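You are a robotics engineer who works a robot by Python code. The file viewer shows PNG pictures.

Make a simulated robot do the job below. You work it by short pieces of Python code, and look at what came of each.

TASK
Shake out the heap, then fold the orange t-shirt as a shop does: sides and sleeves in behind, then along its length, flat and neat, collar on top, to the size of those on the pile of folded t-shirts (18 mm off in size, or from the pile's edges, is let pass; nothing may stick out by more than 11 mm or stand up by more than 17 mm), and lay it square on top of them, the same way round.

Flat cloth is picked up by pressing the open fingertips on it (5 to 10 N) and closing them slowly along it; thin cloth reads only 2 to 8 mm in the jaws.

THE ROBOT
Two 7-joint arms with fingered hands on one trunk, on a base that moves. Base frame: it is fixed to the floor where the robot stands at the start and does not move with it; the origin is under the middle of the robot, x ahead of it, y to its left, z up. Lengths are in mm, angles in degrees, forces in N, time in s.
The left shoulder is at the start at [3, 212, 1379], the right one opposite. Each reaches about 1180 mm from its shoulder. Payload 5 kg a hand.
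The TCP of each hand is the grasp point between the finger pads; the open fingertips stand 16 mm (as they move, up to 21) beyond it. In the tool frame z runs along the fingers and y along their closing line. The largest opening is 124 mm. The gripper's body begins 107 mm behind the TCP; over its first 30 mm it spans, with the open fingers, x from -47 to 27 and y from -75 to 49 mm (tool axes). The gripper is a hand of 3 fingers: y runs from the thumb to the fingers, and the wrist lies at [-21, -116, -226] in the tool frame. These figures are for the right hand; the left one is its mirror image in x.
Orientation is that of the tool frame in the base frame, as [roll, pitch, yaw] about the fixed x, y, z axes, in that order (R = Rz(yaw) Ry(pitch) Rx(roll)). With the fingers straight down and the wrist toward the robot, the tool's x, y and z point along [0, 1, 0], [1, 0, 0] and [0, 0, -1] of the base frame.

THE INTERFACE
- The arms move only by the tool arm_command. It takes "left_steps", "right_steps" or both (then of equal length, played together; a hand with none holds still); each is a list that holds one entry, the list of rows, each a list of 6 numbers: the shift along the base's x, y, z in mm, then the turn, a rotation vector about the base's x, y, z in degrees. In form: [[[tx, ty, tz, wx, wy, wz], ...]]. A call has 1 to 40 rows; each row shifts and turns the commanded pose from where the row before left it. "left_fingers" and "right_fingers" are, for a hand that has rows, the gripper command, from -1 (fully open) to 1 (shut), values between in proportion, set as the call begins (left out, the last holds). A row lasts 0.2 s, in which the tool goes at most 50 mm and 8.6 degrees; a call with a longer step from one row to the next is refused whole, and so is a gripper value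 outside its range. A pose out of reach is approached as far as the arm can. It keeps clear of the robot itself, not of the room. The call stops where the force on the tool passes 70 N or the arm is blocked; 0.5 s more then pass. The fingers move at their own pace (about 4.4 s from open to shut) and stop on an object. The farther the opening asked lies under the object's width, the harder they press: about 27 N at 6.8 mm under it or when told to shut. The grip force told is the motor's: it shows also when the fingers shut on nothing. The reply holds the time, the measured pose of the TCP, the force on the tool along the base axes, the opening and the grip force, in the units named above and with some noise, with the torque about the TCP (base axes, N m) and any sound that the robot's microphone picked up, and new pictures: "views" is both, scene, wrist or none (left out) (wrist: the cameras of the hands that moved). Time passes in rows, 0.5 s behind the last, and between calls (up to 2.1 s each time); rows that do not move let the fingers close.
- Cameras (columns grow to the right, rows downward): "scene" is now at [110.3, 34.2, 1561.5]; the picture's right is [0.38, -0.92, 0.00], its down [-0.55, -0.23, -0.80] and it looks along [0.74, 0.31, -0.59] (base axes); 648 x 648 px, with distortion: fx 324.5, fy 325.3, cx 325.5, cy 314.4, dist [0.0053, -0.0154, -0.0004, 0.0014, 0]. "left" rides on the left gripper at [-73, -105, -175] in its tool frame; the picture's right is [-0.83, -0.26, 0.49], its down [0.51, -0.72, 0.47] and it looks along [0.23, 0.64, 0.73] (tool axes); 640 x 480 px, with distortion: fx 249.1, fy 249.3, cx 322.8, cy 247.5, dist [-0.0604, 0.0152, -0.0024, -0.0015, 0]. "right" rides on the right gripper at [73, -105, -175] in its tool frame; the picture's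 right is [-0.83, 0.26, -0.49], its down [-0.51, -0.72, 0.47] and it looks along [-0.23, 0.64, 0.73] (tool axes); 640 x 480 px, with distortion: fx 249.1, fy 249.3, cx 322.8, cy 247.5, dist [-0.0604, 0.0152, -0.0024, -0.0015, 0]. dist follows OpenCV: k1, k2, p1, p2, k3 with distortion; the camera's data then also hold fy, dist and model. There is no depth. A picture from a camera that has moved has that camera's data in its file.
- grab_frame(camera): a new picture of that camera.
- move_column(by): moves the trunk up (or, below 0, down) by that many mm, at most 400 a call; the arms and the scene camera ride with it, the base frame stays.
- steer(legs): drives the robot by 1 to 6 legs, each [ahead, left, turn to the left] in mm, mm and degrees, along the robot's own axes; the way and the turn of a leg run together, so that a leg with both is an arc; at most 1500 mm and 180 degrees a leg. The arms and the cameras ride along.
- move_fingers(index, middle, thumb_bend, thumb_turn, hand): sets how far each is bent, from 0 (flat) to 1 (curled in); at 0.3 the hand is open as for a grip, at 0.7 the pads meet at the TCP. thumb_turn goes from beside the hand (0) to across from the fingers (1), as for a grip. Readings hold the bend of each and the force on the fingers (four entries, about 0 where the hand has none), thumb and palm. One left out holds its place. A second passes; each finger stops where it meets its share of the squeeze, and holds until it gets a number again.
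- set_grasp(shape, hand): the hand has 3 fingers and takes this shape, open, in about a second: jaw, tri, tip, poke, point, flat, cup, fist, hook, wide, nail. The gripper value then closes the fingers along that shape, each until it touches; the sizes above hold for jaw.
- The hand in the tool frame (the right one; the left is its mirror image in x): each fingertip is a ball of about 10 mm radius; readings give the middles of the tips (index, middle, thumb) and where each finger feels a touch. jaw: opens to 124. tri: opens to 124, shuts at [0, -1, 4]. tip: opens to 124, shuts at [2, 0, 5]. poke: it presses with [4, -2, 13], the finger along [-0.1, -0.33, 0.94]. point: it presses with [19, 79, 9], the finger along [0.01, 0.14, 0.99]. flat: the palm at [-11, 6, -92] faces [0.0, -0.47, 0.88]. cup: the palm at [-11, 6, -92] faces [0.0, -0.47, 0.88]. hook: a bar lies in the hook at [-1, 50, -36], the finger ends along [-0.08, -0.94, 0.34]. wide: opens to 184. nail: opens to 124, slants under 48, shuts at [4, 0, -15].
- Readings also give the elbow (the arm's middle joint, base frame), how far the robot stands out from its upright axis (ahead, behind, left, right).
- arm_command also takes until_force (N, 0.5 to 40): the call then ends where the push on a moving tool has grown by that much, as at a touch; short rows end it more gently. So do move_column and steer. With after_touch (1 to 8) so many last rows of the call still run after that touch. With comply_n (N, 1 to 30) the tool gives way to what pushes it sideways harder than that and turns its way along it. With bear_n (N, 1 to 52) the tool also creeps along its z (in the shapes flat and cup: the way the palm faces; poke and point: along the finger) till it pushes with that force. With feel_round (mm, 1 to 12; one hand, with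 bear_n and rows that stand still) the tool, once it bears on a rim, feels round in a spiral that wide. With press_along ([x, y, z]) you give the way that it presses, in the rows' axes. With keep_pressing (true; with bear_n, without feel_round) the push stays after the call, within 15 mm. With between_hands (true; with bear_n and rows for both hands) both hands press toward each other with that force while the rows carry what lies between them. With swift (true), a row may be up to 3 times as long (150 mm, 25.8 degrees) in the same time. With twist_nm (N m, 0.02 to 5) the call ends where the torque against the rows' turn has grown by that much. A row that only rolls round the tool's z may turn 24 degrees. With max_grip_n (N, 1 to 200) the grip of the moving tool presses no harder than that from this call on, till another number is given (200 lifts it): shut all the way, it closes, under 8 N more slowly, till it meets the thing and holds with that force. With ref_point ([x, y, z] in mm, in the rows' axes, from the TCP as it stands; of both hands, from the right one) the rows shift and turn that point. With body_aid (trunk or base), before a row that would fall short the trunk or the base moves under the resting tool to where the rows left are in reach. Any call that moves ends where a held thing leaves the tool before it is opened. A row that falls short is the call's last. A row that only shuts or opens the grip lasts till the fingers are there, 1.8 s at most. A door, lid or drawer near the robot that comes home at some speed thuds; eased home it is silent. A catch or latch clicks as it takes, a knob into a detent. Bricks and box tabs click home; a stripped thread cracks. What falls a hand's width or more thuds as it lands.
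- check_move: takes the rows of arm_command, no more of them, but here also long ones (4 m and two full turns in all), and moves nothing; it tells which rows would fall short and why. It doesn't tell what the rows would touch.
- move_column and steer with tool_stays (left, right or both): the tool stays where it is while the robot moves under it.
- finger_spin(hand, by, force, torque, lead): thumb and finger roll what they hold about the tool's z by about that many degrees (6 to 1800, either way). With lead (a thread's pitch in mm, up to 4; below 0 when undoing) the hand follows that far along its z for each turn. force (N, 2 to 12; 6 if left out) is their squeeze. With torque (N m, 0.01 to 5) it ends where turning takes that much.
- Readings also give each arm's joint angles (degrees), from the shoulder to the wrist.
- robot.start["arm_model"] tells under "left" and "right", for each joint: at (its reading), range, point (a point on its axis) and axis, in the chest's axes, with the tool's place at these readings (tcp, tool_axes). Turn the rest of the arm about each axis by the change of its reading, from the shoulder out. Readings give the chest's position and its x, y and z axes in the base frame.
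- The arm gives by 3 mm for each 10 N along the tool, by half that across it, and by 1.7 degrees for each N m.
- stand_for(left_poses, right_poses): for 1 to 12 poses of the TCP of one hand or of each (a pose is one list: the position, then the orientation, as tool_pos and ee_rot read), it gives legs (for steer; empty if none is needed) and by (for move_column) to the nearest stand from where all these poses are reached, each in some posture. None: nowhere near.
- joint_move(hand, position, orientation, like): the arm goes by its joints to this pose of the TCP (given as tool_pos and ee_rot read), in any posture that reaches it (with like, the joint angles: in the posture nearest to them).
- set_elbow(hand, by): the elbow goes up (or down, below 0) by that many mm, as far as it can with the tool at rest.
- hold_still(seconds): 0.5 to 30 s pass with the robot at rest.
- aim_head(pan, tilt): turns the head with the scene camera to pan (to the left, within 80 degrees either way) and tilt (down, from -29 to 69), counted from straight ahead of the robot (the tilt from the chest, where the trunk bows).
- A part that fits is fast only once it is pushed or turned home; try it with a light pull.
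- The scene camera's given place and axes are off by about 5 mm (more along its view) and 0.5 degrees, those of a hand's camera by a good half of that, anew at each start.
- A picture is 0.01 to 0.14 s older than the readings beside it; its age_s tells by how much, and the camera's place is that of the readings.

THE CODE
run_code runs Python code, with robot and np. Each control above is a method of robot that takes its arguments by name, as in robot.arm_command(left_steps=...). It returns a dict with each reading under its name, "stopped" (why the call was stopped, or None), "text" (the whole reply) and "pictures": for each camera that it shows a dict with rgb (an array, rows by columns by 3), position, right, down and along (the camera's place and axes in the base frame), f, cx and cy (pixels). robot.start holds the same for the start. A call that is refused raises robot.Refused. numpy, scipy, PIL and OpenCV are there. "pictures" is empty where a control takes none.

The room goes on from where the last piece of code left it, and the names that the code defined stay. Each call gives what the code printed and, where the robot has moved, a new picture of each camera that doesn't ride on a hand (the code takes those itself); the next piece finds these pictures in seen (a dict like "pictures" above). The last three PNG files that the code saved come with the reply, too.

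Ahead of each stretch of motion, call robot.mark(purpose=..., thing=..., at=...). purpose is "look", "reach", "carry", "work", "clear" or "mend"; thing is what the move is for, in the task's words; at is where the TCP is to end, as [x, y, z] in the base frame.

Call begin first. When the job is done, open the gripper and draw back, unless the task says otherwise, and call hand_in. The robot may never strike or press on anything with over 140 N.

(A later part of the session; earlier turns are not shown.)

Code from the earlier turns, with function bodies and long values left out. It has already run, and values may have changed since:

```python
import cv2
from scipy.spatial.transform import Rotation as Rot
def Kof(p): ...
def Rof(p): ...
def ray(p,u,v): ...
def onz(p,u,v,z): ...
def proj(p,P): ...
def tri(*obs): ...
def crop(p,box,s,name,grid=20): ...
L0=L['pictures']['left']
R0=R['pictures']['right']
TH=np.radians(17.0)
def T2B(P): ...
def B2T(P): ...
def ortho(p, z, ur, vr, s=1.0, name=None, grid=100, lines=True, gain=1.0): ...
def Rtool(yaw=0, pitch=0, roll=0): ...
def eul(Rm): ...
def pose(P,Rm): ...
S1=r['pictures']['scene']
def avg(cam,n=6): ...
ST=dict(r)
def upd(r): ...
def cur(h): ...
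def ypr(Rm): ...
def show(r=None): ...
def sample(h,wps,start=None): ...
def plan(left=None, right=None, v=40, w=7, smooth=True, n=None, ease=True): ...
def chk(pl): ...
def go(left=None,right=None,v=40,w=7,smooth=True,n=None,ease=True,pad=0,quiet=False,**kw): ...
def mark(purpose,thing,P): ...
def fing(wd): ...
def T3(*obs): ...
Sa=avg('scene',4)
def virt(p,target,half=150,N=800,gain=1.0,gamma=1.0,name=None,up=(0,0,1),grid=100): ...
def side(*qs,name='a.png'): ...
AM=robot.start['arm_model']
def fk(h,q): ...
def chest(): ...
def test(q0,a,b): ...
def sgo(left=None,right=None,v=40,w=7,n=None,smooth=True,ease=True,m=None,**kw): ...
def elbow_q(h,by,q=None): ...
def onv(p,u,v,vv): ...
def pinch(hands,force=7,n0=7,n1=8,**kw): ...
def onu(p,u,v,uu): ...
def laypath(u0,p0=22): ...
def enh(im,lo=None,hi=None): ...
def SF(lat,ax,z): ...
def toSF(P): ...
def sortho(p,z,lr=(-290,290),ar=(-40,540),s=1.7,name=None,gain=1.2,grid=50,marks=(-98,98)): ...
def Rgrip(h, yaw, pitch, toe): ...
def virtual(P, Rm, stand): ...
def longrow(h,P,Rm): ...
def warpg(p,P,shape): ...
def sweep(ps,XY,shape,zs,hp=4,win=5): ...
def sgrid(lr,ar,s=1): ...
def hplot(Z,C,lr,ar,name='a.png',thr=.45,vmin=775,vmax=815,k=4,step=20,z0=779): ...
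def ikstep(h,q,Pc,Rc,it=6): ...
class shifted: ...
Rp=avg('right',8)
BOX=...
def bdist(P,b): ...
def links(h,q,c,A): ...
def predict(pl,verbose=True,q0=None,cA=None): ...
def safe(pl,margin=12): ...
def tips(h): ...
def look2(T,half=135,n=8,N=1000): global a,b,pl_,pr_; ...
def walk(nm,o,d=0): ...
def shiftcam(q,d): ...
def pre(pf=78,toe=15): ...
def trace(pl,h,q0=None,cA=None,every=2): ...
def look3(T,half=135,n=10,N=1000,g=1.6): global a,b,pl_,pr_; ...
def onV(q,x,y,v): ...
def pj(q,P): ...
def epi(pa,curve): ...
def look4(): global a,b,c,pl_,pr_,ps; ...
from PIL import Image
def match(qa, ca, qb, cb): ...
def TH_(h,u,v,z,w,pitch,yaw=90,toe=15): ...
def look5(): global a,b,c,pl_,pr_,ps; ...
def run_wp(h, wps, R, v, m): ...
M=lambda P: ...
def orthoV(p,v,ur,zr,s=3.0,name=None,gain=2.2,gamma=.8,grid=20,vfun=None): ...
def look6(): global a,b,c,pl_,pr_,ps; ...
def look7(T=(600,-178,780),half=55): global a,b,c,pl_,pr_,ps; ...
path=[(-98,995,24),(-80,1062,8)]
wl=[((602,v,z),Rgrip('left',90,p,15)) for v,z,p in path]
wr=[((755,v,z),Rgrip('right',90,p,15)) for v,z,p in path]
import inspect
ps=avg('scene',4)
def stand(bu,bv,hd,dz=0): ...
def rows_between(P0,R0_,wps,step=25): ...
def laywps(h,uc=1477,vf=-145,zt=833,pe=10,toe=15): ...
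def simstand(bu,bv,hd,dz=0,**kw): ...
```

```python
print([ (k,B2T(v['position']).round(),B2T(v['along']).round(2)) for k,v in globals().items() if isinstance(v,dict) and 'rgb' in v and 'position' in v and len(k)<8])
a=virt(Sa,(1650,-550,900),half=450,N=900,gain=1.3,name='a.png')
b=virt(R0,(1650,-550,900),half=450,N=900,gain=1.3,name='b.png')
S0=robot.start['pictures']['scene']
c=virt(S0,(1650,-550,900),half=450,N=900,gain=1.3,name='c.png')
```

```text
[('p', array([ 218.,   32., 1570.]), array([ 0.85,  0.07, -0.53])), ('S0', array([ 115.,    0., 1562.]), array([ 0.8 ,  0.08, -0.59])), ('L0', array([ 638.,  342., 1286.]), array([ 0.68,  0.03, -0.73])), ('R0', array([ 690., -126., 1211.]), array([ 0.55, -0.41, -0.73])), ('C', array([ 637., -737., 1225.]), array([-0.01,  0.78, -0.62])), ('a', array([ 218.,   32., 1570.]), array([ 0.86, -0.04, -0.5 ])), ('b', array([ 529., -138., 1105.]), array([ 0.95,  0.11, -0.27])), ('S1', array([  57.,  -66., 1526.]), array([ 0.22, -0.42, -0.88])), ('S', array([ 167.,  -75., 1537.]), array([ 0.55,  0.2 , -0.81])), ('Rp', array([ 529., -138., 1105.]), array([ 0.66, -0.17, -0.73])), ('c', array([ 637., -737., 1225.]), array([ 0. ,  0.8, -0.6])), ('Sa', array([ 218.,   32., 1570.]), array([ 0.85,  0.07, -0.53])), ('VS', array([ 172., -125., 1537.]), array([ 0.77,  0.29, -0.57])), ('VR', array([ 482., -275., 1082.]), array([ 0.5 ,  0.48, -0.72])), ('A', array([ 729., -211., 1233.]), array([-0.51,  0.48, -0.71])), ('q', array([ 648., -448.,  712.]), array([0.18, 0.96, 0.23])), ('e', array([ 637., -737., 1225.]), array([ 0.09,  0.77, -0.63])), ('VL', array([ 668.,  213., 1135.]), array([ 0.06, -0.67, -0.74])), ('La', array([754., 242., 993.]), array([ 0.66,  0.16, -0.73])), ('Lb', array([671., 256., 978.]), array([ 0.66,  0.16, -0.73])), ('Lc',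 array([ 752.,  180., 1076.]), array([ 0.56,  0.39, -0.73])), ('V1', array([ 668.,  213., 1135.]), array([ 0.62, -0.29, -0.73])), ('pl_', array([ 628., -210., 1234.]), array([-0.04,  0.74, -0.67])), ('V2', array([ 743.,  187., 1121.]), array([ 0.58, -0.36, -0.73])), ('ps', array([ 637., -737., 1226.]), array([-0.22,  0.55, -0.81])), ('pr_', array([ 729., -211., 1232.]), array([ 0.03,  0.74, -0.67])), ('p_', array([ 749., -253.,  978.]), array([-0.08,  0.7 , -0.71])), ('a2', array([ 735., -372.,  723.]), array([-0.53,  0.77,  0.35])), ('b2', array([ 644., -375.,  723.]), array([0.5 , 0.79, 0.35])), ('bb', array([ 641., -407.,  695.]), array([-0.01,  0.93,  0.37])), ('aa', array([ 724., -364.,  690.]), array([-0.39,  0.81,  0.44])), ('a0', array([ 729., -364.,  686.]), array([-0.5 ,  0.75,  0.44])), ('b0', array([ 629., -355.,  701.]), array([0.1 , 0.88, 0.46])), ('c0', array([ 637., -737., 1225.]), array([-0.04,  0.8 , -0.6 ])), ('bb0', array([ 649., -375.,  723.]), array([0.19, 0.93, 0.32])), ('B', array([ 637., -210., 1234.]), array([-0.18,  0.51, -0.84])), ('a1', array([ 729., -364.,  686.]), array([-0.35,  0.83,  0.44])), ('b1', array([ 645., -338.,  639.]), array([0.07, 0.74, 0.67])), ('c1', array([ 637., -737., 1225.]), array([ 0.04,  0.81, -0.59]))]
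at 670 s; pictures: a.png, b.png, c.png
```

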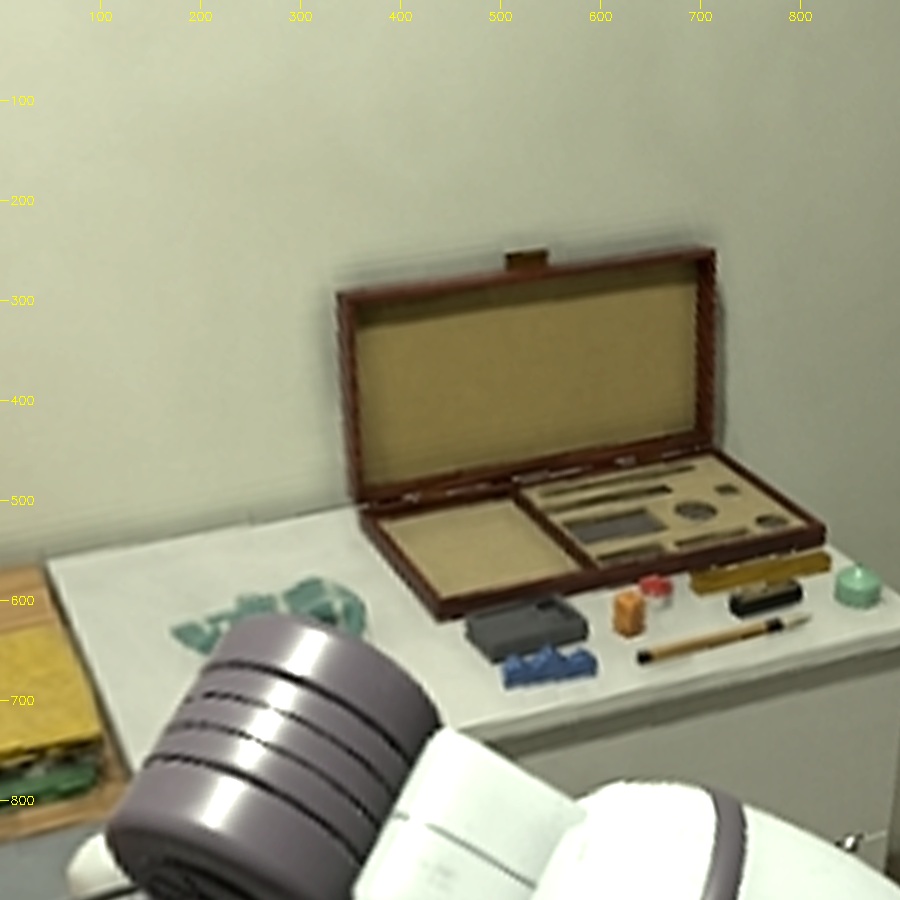

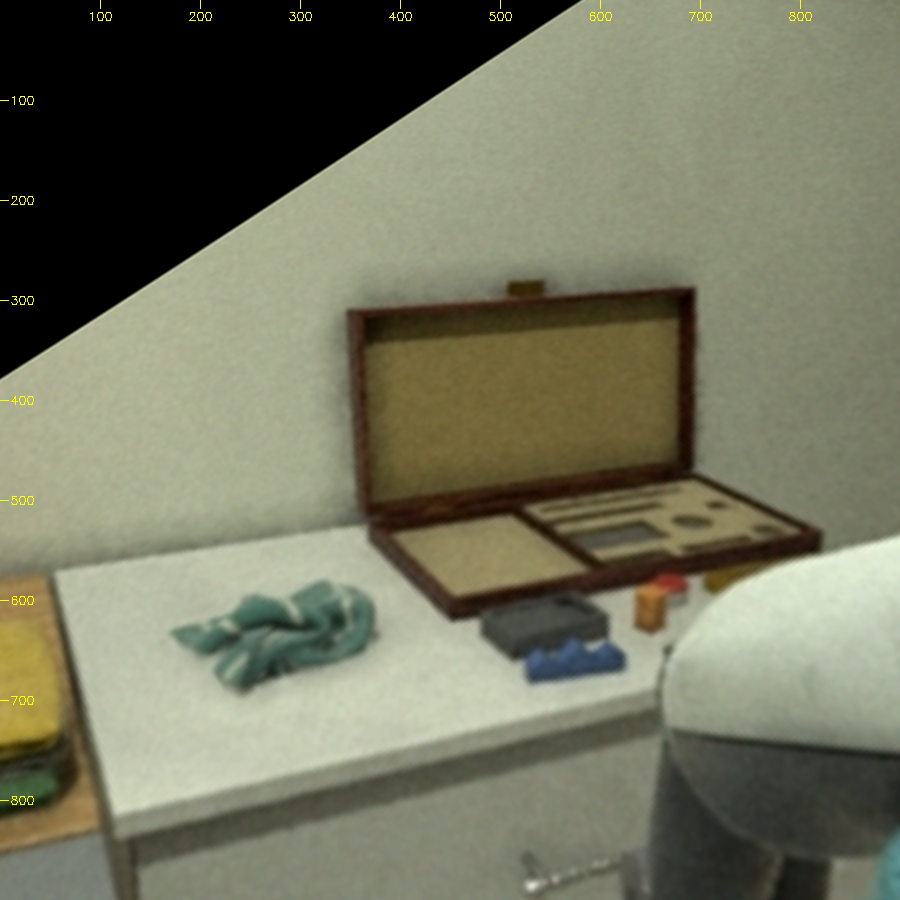

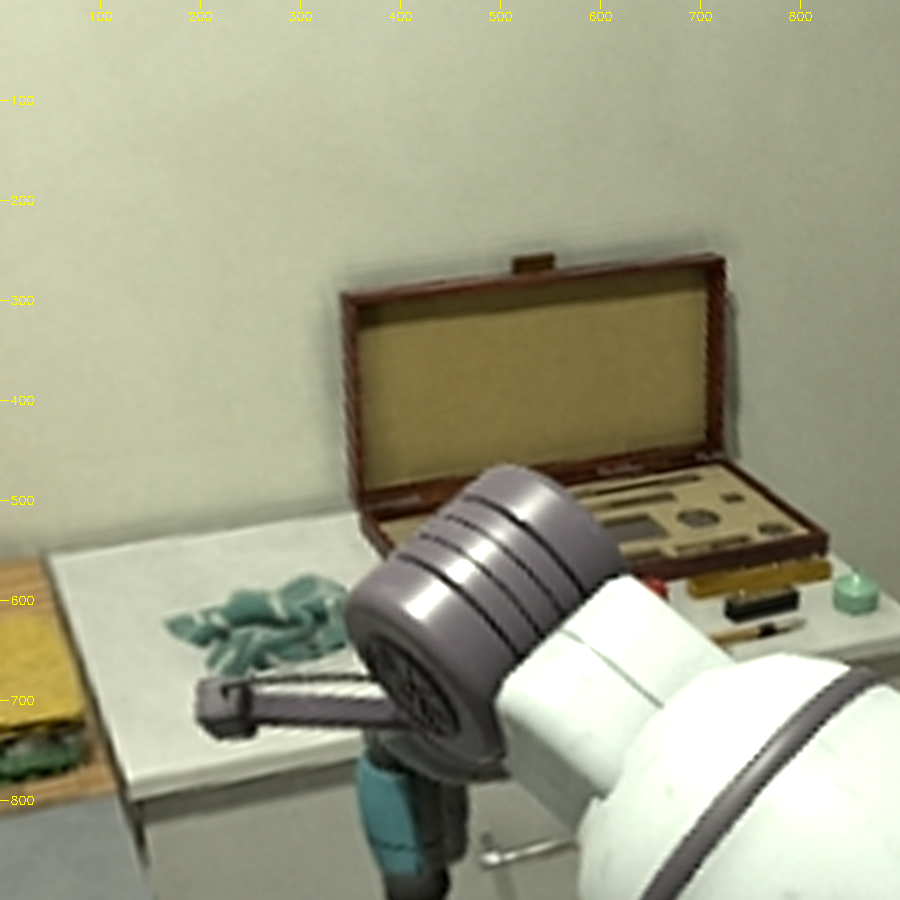

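```python
for z in (780,790,800):
    print(z)
    for nm,(xa,ya),(xb,yb),dz in [('chest back-left',(47,557),(55,573),0),('case front-left bottom',(440,620),(452,618),0),('hinge left',(362,510),(370,528),25),('hinge right',(714,450),(697,476),25),('case front right top',(824,525),(821,532),25),('blue bottom l',(505,687),(527,681),0)]:
        print('  ',nm,B2T(onz(a,xa,ya,z+dz)).round(),B2T(onz(b,xb,yb,z+dz)).round())
    print('   chest front-left',B2T(onz(b,118,820,z)).round(),B2T(onz(c,130,782,z)).round())
def onU(q,x,y,u):
    o=B2T(q['position']);d=B2T(onz(q,x,y,0))-o;return o+d*(u-o[0])/d[0]
for u in (1700,1750,1800):
    print(u,onU(a,338,293,u).round(),onU(b,349,311,u).round(),onU(a,715,249,u).round(),onU(b,694,289,u).round())
```

```text
780
   chest back-left [1806. -166.  780.] [1783. -175.  780.]
   case front-left bottom [1531. -491.  780.] [1526. -497.  780.]
   hinge left [1741. -487.  805.] [1713. -486.  805.]
   hinge right [1740. -912.  805.] [1721. -908.  805.]
   case front right top [1526. -918.  805.] [1512. -912.  805.]
   blue bottom l [1397. -500.  780.] [1393. -505.  780.]
   chest front-left [1336. -176.  780.] [1345. -167.  780.]
790
   chest back-left [1786. -164.  790.] [1757. -174.  790.]
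   case front-left bottom [1515. -485.  790.] [1506. -489.  790.]
   hinge left [1721. -480.  815.] [1688. -477.  815.]
   hinge right [1720. -899.  815.] [1696. -889.  815.]
   case front right top [1509. -905.  815.] [1492. -892.  815.]
   blue bottom l [1382. -493.  790.] [1377. -496.  790.]
   chest front-left [1321. -175.  790.] [1330. -164.  790.]
800
   chest back-left [1766. -161.  800.] [1732. -173.  800.]
   case front-left bottom [1498. -478.  800.] [1487. -480.  800.]
   hinge left [1701. -473.  825.] [1663. -468.  825.]
   hinge right [1700. -887.  825.] [1671. -869.  825.]
   case front right top [1492. -893.  825.] [1472. -873.  825.]
   blue bottom l [1367. -486.  800.] [1361. -487.  800.]
   chest front-left [1306. -174.  800.] [1314. -162.  800.]
1700 [1700. -453. 1061.] [1700. -465. 1038.] [1700. -872. 1058.] [1700. -870. 1036.]
1750 [1750. -470. 1044.] [1750. -481. 1029.] [1750. -902. 1041.] [1750. -907. 1027.]
1800 [1800. -486. 1027.] [1800. -498. 1021.] [1800. -933. 1024.] [1800. -944. 1018.]
at 670 s; pictures: none, as the robot has not moved
```

```python
BOX['lid']=((1710,-960,780),(1900,-460,1070));BOX['clutter']=((1380,-935,780),(1900,-230,830));BOX['chest']=((1312,-935,0),(1900,-160,790))
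def simq(bu,bv,hd,**kw):
    cA,poses=stand(bu,bv,hd)
    pl={h+'_steps':[rows_between(*poses[h],laywps(h,**kw),step=35)] for h in poses}
    r=predict(pl,verbose=False,cA=cA);return r
for bu in (940,980,1020,1045):
  for hd in (76,82,88):
    r=simq(bu,-950,hd)
    print(bu,hd,'|',' | '.join(f"{h[0]} {x[0]} e{x[1]:.0f} q{x[2].round().astype(int).tolist()} el{x[3].round().astype(int).tolist()}" for h,x in r.items()))
```

```text
940 76 | l (86, 'pile', 10) e0 q[111, -11, -52, 36, 17, -61, 62] el[988, -389, 1001] | r (30, 'lid', 4) e5 q[117, 19, -31, 14, 70, -58, -32] el[1418, -494, 1056]
940 82 | l (87, 'pile', 10) e19 q[123, -23, -89, 14, 56, -47, 63] el[1022, -429, 1072] | r (25, 'lid', 4) e0 q[110, 30, -29, 28, 69, -61, -24] el[1446, -500, 1011]
940 88 | l (136, 'pile', 10) e242 q[123, -23, -88, 2, 61, -44, 55] el[967, -423, 1073] | r (22, 'lid', 4) e0 q[104, 40, -26, 37, 69, -63, -20] el[1461, -503, 985]
980 76 | l (86, 'pile', 10) e0 q[109, -4, -55, 47, 20, -65, 64] el[976, -369, 980] | r (7, 'lid', 4) e0 q[111, 22, -33, 30, 68, -60, -20] el[1473, -511, 1008]
980 82 | l (86, 'pile', 10) e0 q[116, -13, -69, 36, 33, -58, 66] el[985, -388, 1029] | r (3, 'lid', 4) e0 q[105, 32, -30, 40, 67, -62, -16] el[1493, -514, 979]
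980 88 | l (97, 'pile', 10) e61 q[123, -23, -90, 17, 57, -47, 62] el[1007, -423, 1071] | r (-1, 'lid', 4) e0 q[100, 40, -27, 46, 68, -63, -13] el[1505, -515, 962]
1020 76 | l (86, 'pile', 10) e0 q[109, 2, -60, 55, 25, -67, 66] el[965, -353, 974] | r (-15, 'lid', 4) e0 q[107, 23, -34, 40, 65, -60, -12] el[1518, -522, 979]
1020 82 | l (86, 'pile', 10) e0 q[108, -9, -54, 46, 19, -64, 60] el[991, -386, 974] | r (-19, 'lid', 4) e0 q[103, 32, -31, 47, 65, -62, -9] el[1534, -522, 959]
1020 88 | l (86, 'pile', 10) e0 q[121, -16, -86, 35, 48, -52, 69] el[991, -397, 1062] | r (-23, 'lid', 4) e0 q[98, 40, -28, 53, 66, -63, -7] el[1545, -521, 946]
1045 76 | l (86, 'pile', 10) e0 q[109, 6, -61, 59, 26, -68, 67] el[961, -346, 971] | r (-27, 'lid', 4) e0 q[106, 23, -35, 44, 64, -60, -8] el[1543, -526, 968]
1045 82 | l (86, 'pile', 10) e0 q[108, -5, -57, 51, 22, -65, 61] el[985, -376, 969] | r (-32, 'lid', 4) e0 q[101, 32, -32, 51, 64, -62, -5] el[1558, -525, 950]
1045 88 | l (86, 'pile', 10) e0 q[115, -12, -71, 42, 34, -58, 65] el[988, -391, 1021] | r (-38, 'lid', 2) e0 q[96, 40, -28, 57, 65, -63, -3] el[1569, -523, 938]
at 670 s; pictures: none, as the robot has not moved
```

```python
import types
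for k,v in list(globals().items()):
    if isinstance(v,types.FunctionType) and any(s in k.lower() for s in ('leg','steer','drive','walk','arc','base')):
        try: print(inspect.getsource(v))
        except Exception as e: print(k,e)
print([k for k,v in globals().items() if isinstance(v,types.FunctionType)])
def pose6(P,Rm): return list(T2B(P))+list(Rot.from_matrix(Rm).as_euler('xyz',degrees=True))
r=robot.stand_for(left_poses=[pose6(*w) for w in laywps('left')],right_poses=[pose6(*w) for w in laywps('right')]);print(r['text'][:900])
for z in (200,250,300,350):
    print(z,[B2T(onz(ps,x,y,z)).round()[:2] for x,y in [(350,397),(307,510),(575,628),(578,478)]])
```

```text
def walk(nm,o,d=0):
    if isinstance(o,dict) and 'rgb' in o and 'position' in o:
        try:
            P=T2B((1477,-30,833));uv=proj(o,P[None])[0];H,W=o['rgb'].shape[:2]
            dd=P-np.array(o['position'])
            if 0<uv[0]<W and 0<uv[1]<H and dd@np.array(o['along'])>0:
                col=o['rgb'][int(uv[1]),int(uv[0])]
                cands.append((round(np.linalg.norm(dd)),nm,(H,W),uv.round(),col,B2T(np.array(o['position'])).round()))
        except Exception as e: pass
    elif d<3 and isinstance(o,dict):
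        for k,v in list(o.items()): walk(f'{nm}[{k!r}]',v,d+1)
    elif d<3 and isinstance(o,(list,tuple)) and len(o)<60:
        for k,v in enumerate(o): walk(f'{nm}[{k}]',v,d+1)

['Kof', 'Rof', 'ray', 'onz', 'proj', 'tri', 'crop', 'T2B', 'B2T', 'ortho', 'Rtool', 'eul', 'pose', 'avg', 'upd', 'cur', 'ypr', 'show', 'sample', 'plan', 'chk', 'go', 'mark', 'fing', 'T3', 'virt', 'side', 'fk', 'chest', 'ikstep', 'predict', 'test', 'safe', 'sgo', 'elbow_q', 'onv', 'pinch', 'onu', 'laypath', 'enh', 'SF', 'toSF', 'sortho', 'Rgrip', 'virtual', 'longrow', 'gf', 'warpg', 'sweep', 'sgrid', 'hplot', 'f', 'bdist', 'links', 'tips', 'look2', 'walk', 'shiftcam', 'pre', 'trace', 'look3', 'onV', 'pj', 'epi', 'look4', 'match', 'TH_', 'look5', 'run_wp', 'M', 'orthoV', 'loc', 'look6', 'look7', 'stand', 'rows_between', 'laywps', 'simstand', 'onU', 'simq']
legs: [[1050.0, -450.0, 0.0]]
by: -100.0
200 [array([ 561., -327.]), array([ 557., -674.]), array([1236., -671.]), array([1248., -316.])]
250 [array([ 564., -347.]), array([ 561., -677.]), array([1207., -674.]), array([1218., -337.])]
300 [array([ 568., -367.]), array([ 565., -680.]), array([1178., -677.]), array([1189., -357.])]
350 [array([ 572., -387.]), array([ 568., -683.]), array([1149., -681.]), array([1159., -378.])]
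at 673 s; pictures: scene
```

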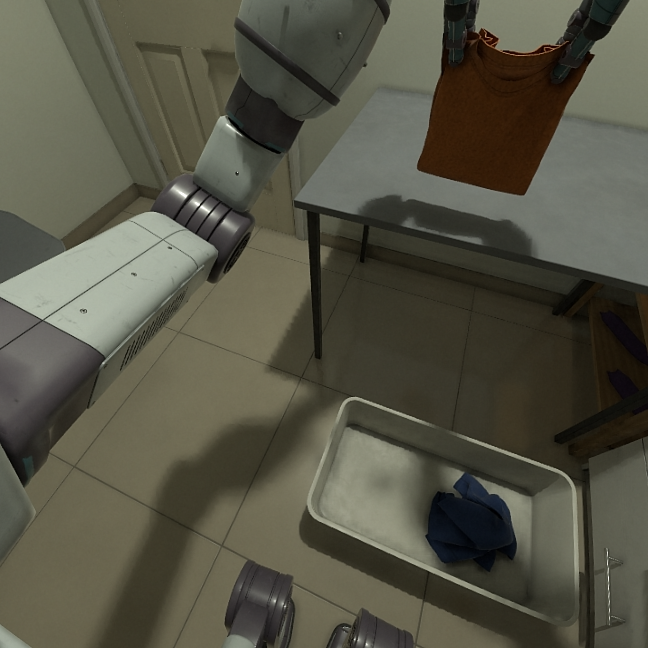

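```python
i1=ortho(S1,0,(200,1700),(-1700,-200),s=.55,name='a.png',grid=200,gain=1.6)
i2=ortho(S0,0,(200,1700),(-1700,-200),s=.55,name='b.png',grid=200,gain=1.6)
```

```text
at 673 s; pictures: a.png, b.png
```

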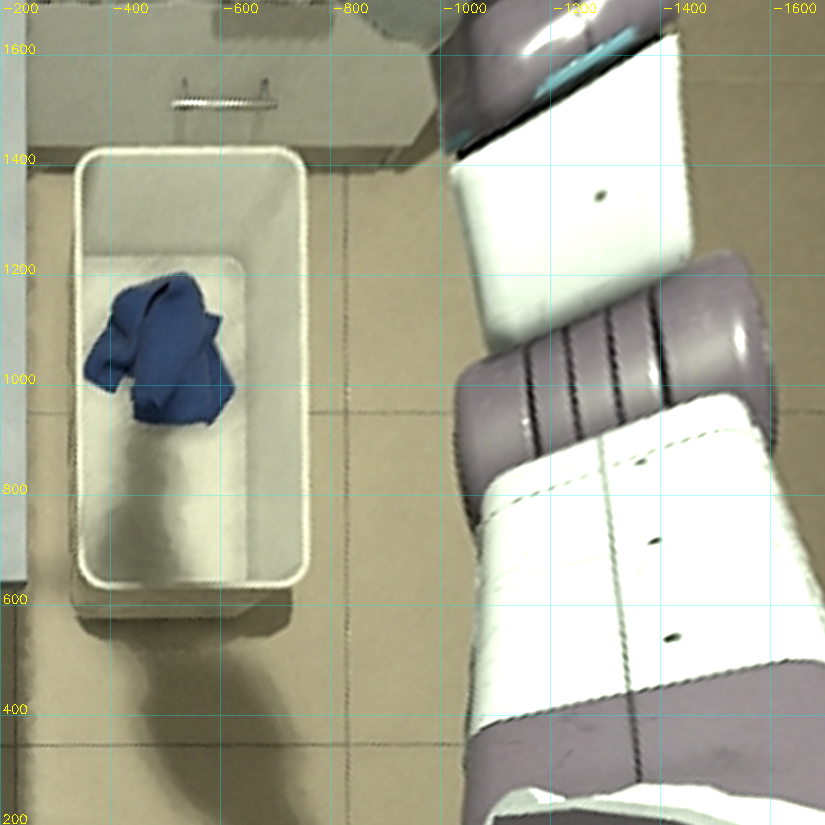

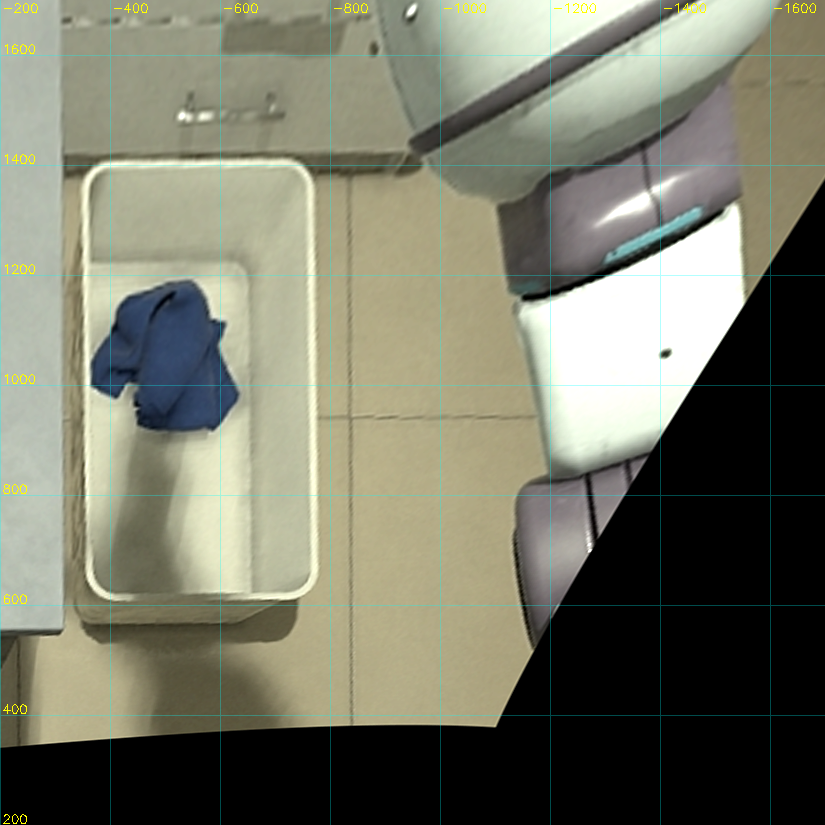

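```python
x,y,h0=ST['robot x, y, heading'];b0=B2T([x,y,0]);hd0=np.radians(h0)-TH
d=np.array([990,-952])-b0[:2]
leg=[float(d@[np.cos(hd0),np.sin(hd0)]),float(d@[-np.sin(hd0),np.cos(hd0)]),0]
turn=77-np.degrees(hd0);print(leg,turn)
cA,poses=stand(990,-952,77);print({h:p[0].round() for h,p in poses.items()})
mark('carry','folded orange t-shirt to the pile',poses['right'][0])
upd(robot.aim_head(pan=-20,tilt=28))
P_a=avg('scene',12)
r=robot.steer(legs=[[round(leg[0]),round(leg[1]),0],[0,0,round(turn,1)]]);show(r)
print(r['text'][-500:])
P_b=avg('scene',24)
Image.fromarray(P_a['rgb']).save('a.png')
```

```text
[24.72871854974287, -320.6560251660096, 0] -14.799999999999997
{'left': array([1156.,  -58., 1061.]), 'right': array([1303.,  -97., 1062.])}
stopped: None
left P [1157.   -57.4 1062. ] ypr [ 75.6   8.1 -15.2] F [ 1.  -0.  -1.2] w 0.0 g 12.1 elbow [ 816. -358.  921.] q [100.  13. -26.  92.  32. -98.  36.]
right P [1304.6  -96.2 1062.3] ypr [75.4  8.1 14.9] F [-0.6 -0.   0.5] w 0.0 g 5.1 elbow [1529. -550.  981.] q [106.  30. -40.  95.  47. -89.  47.]
t 679.2 base [ 992. -946.] 76.8 out [960.0, 300.0, 390.0, 530.0] chest [1012. -868. 1107.]
, 0.1, 0.1]
right_fingertips: [[8.7, 4.9, 6.0], [-16.5, 3.9, 5.4], [-0.7, -17.8, 5.4]]
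right_joint angles: [106.5, 30.3, -39.8, 95.0, 46.9, -88.9, 47.2]
right_elbow: [1623.1, -79.0, 980.9]
trunk travel left (down, up): [-284.0, 280.0]
robot x, y, heading: [1225.3, -614.4, 93.8]
stands out: [960.0, 300.0, 390.0, 530.0]
chest position: [1221.6, -534.6, 1106.7]
chest axes: [[-0.0574, 0.8097, -0.584], [-0.9975, -0.0705, 0.0003], [-0.041, 0.5826, 0.8117]]
head pan, tilt: [-20.0, 28.0]
stops so far: 3
at 680 s; pictures: scene, a.png
```

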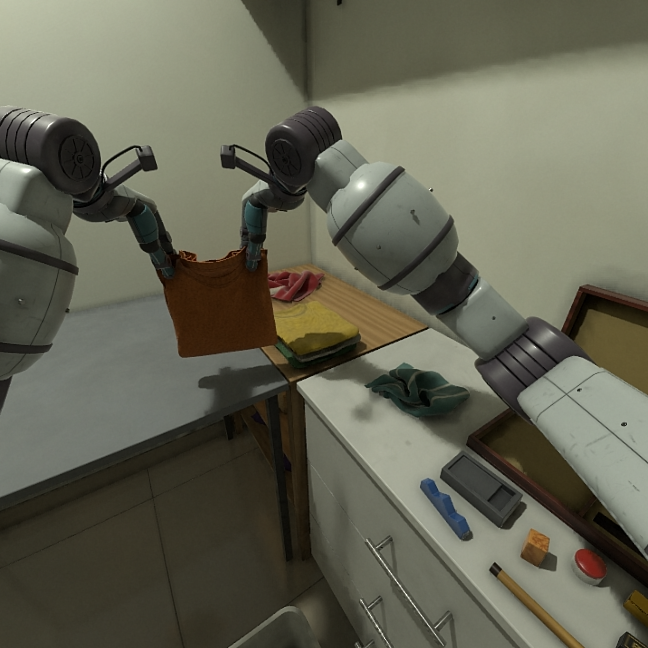

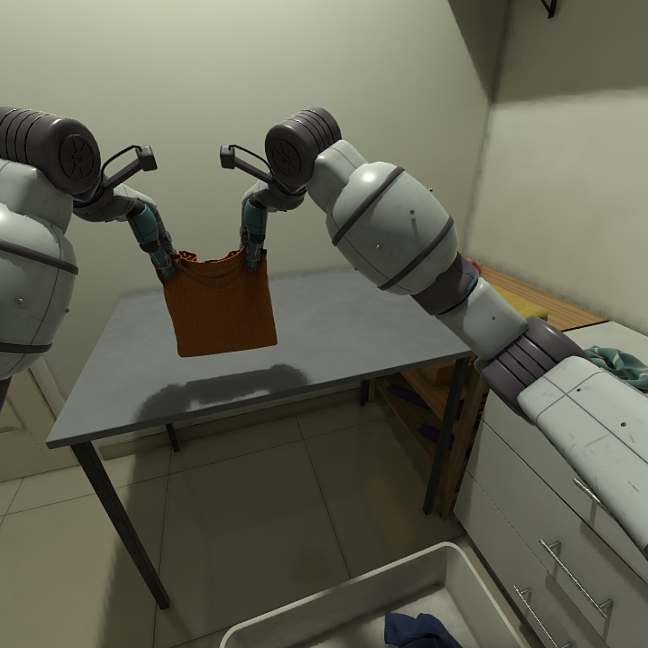

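```python
pr_=avg('right',16);pl_=avg('left',16);ps=avg('scene',30)
PR1,PL1,PS1=pr_,pl_,ps
T=(1477,-25,830)
a=virt(pr_,T,half=200,N=900,gain=1.6,gamma=.85,name='a.png')
b=virt(pl_,T,half=200,N=900,gain=1.6,gamma=.85,name='b.png')
c=virt(ps,T,half=200,N=900,gain=1.6,gamma=.85,name='c.png')
print([B2T(p['position']).round() for p in (pr_,pl_,ps)])
```

```text
[array([1247., -216., 1233.]), array([1149., -189., 1234.]), array([1084., -697., 1265.])]
at 680 s; pictures: a.png, b.png, c.png
```

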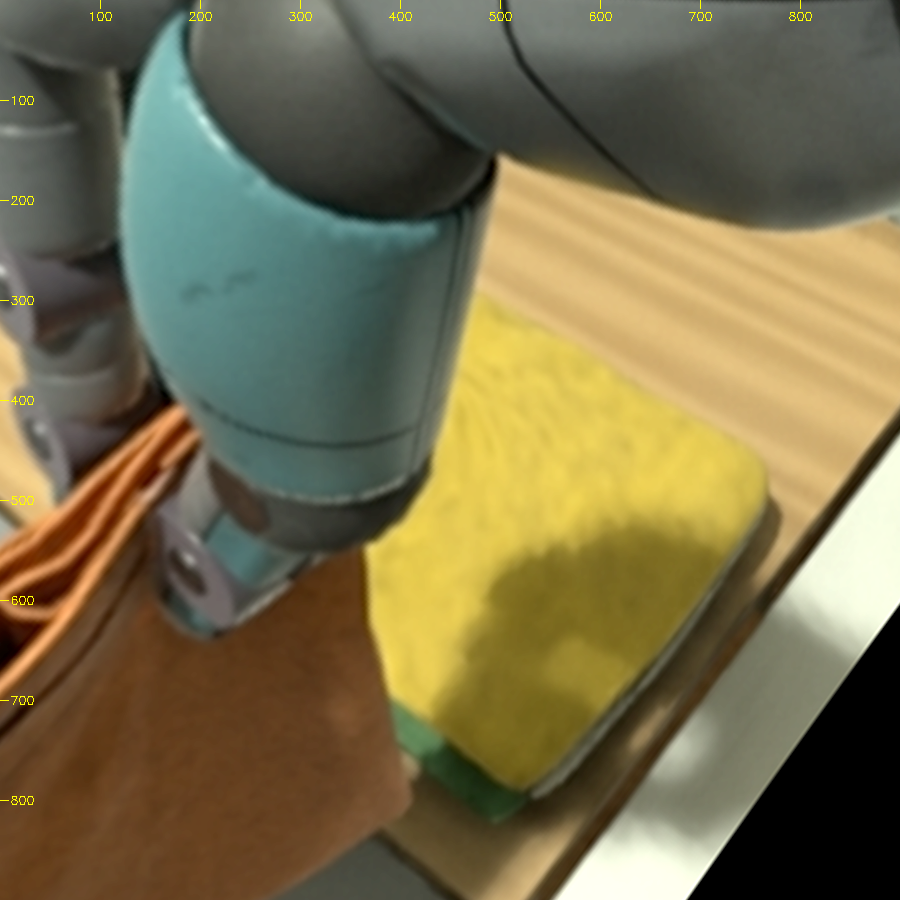

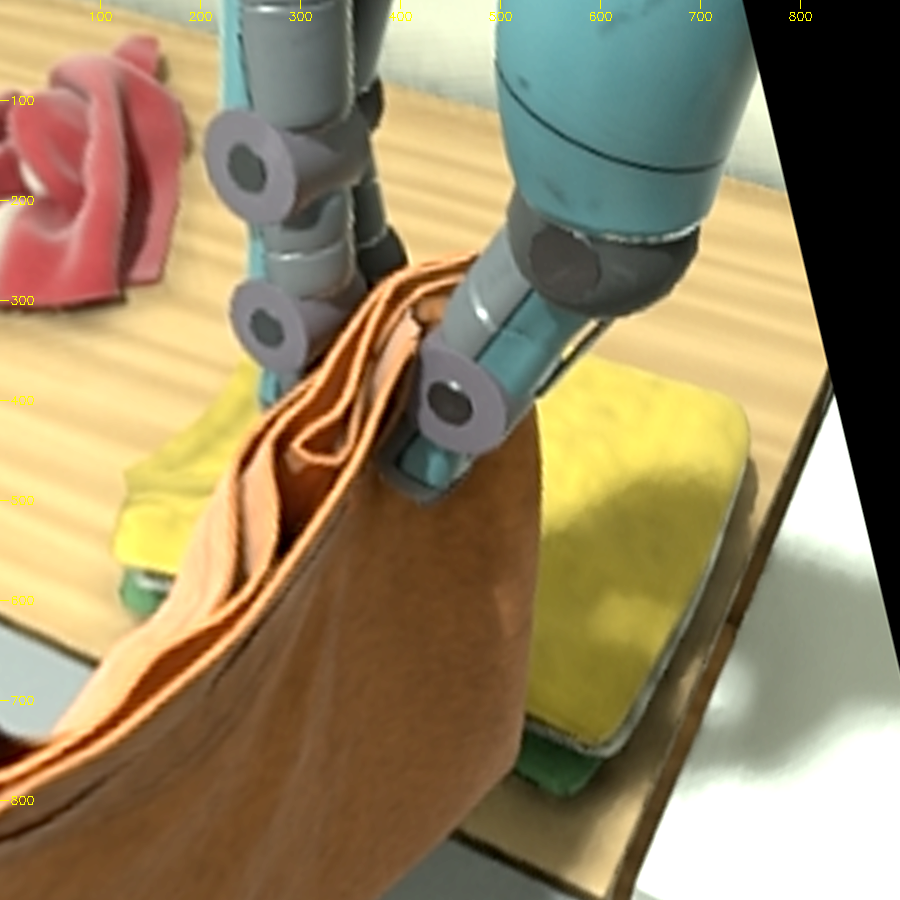

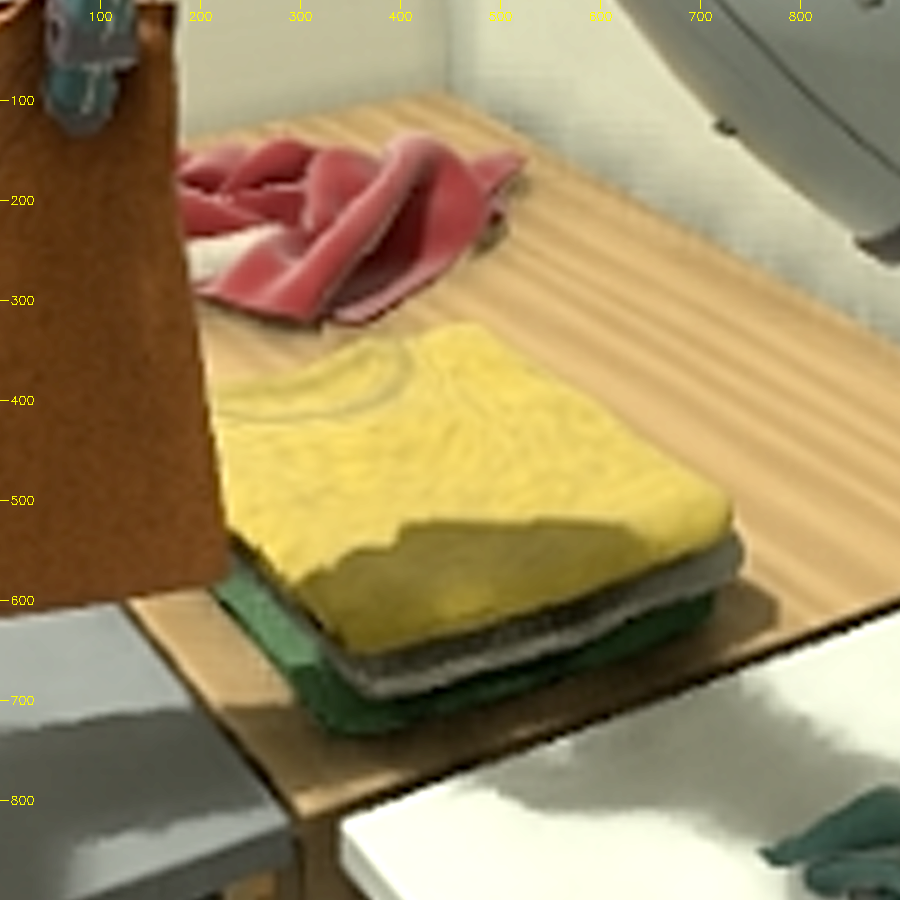

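```python
def orthoT(p,z,ur,vr,s=3.0,name=None,gain=1.5,gamma=.85,grid=20):
    # picture: right=+u, up=+v
    W=int((ur[1]-ur[0])*s);H=int((vr[1]-vr[0])*s)
    U,V=np.meshgrid(ur[0]+(np.arange(W)+.5)/s,vr[1]-(np.arange(H)+.5)/s)
    uv=proj(p,T2B(np.c_[U.ravel(),V.ravel(),np.full(U.size,z)])).astype(np.float32)
    im=cv2.remap(p['rgb'],uv[:,0].reshape(H,W),uv[:,1].reshape(H,W),cv2.INTER_CUBIC)
    im=(np.clip(im/255.*gain,0,1)**gamma*255).astype(np.uint8);ov=im.copy()
    for u in range(int(np.ceil(ur[0]/grid))*grid,int(ur[1]),grid):
        X=int((u-ur[0])*s);cv2.line(ov,(X,0),(X,H),(0,255,255),1)
        for I in (im,ov): cv2.putText(I,str(u),(X-15,12),0,.36,(0,0,255),1)
    for v in range(int(np.ceil(vr[0]/grid))*grid,int(vr[1]),grid):
        Y=int((vr[1]-v)*s);cv2.line(ov,(0,Y),(W,Y),(0,255,255),1)
        for I in (im,ov): cv2.putText(I,str(v),(2,Y-2),0,.36,(0,0,255),1)
    im=cv2.addWeighted(ov,.25,im,.75,0)
    if name: Image.fromarray(im).save(name)
    return im
for p,n in ((pr_,'a.png'),(pl_,'b.png'),(ps,'c.png')): orthoT(p,830,(1330,1630),(-190,130),s=3,name=n)
```

```text
at 680 s; pictures: a.png, b.png, c.png
```

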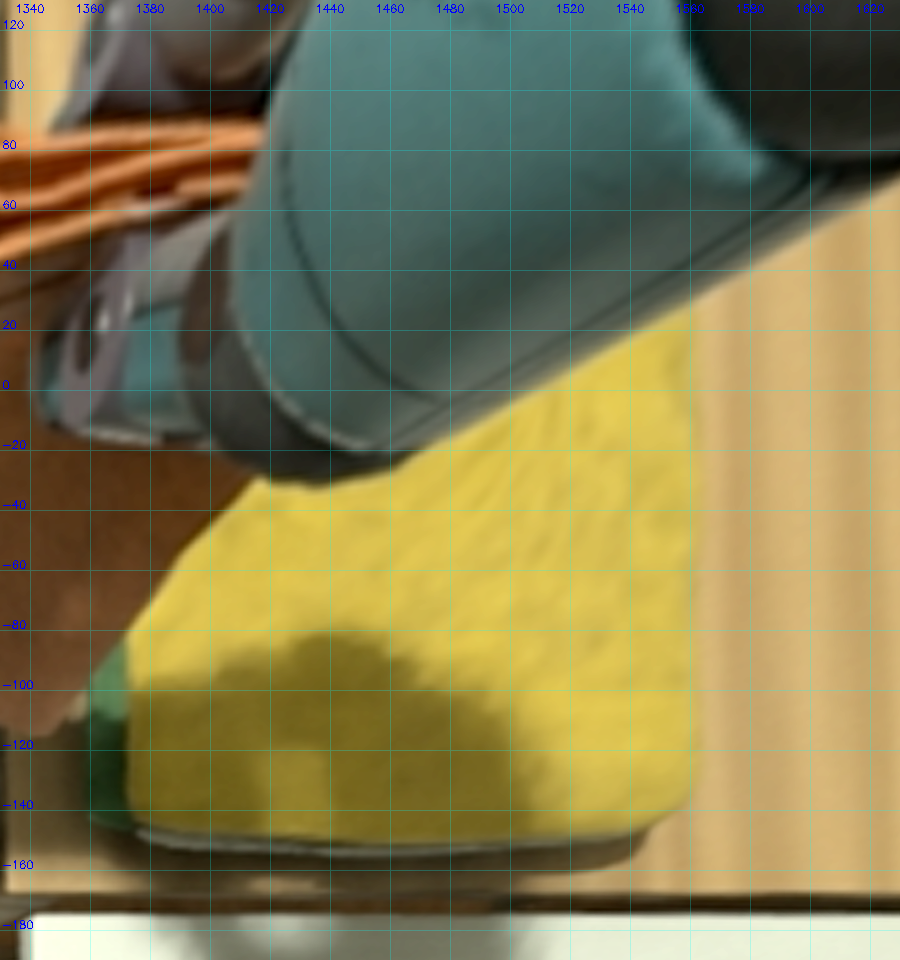

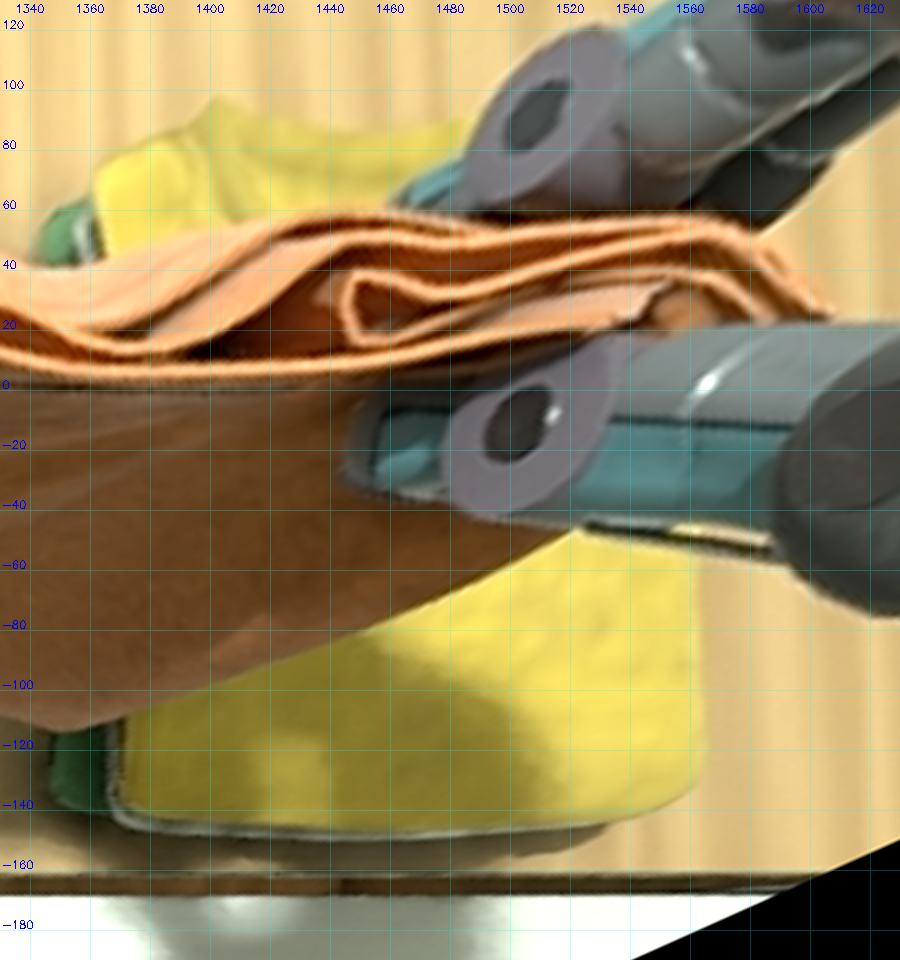

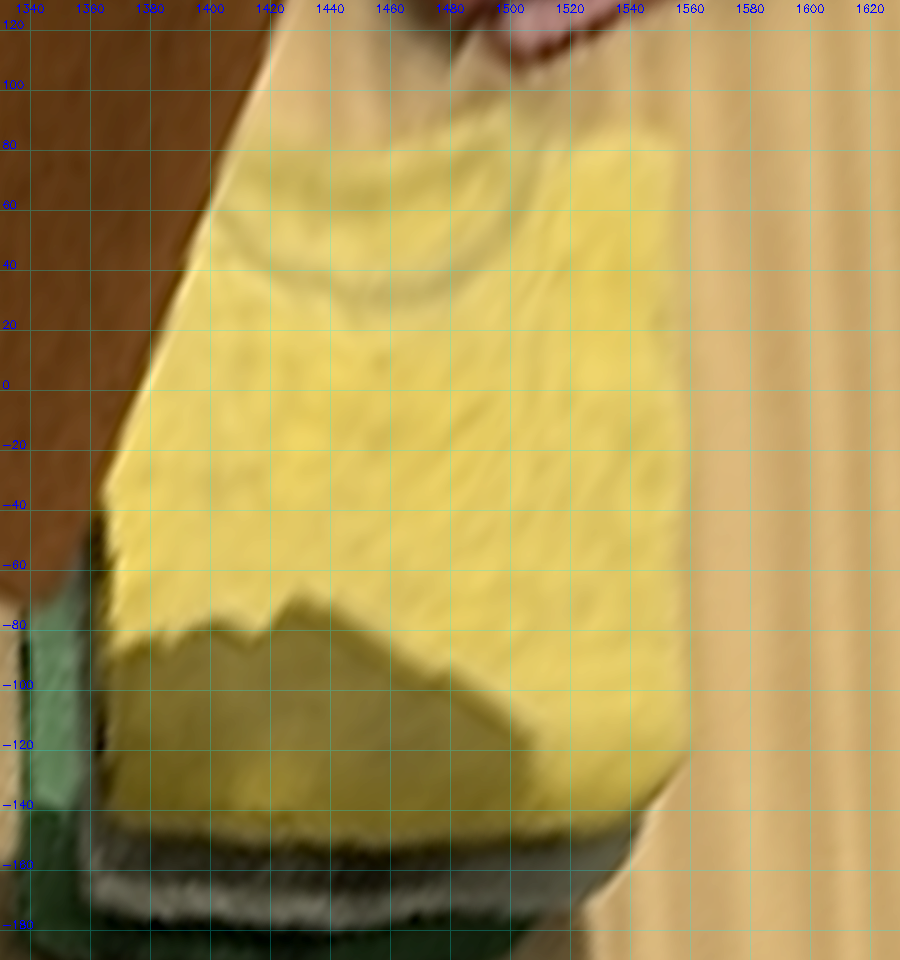

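```python
def orthoU(p,u,vr,zr,s=3.0,name=None,gain=1.3,gamma=.9,grid=20):
    W=int((vr[1]-vr[0])*s);H=int((zr[1]-zr[0])*s)
    V,Z=np.meshgrid(vr[1]-(np.arange(W)+.5)/s,zr[1]-(np.arange(H)+.5)/s)
    uv=proj(p,T2B(np.c_[np.full(V.size,u),V.ravel(),Z.ravel()])).astype(np.float32)
    im=cv2.remap(p['rgb'],uv[:,0].reshape(H,W),uv[:,1].reshape(H,W),cv2.INTER_CUBIC)
    im=(np.clip(im/255.*gain,0,1)**gamma*255).astype(np.uint8);ov=im.copy()
    for v in range(int(np.ceil(vr[0]/grid))*grid,int(vr[1]),grid):
        X=int((vr[1]-v)*s);cv2.line(ov,(X,0),(X,H),(0,255,255),1)
        for I in (im,ov): cv2.putText(I,str(v),(X-12,12),0,.36,(0,0,255),1)
    for z in range(int(np.ceil(zr[0]/grid))*grid,int(zr[1]),grid):
        Y=int((zr[1]-z)*s);cv2.line(ov,(0,Y),(W,Y),(0,255,255),1)
        for I in (im,ov): cv2.putText(I,str(z),(2,Y-2),0,.36,(0,0,255),1)
    im=cv2.addWeighted(ov,.2,im,.8,0)
    if name: Image.fromarray(im).save(name)
    return im
ims=[orthoU(p,1378,(-200,140),(740,930),s=2.6) for p in (Rp,R0,L0,Sa)]
Image.fromarray(np.vstack(ims[:2])).save('a.png');Image.fromarray(np.vstack(ims[2:])).save('b.png')
Image.fromarray(np.vstack([orthoU(p,1369,(-200,140),(740,930),s=2.6) for p in (PL1,PS1)])).save('c.png')
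```

```text
at 680 s; pictures: a.png, b.png, c.png
```

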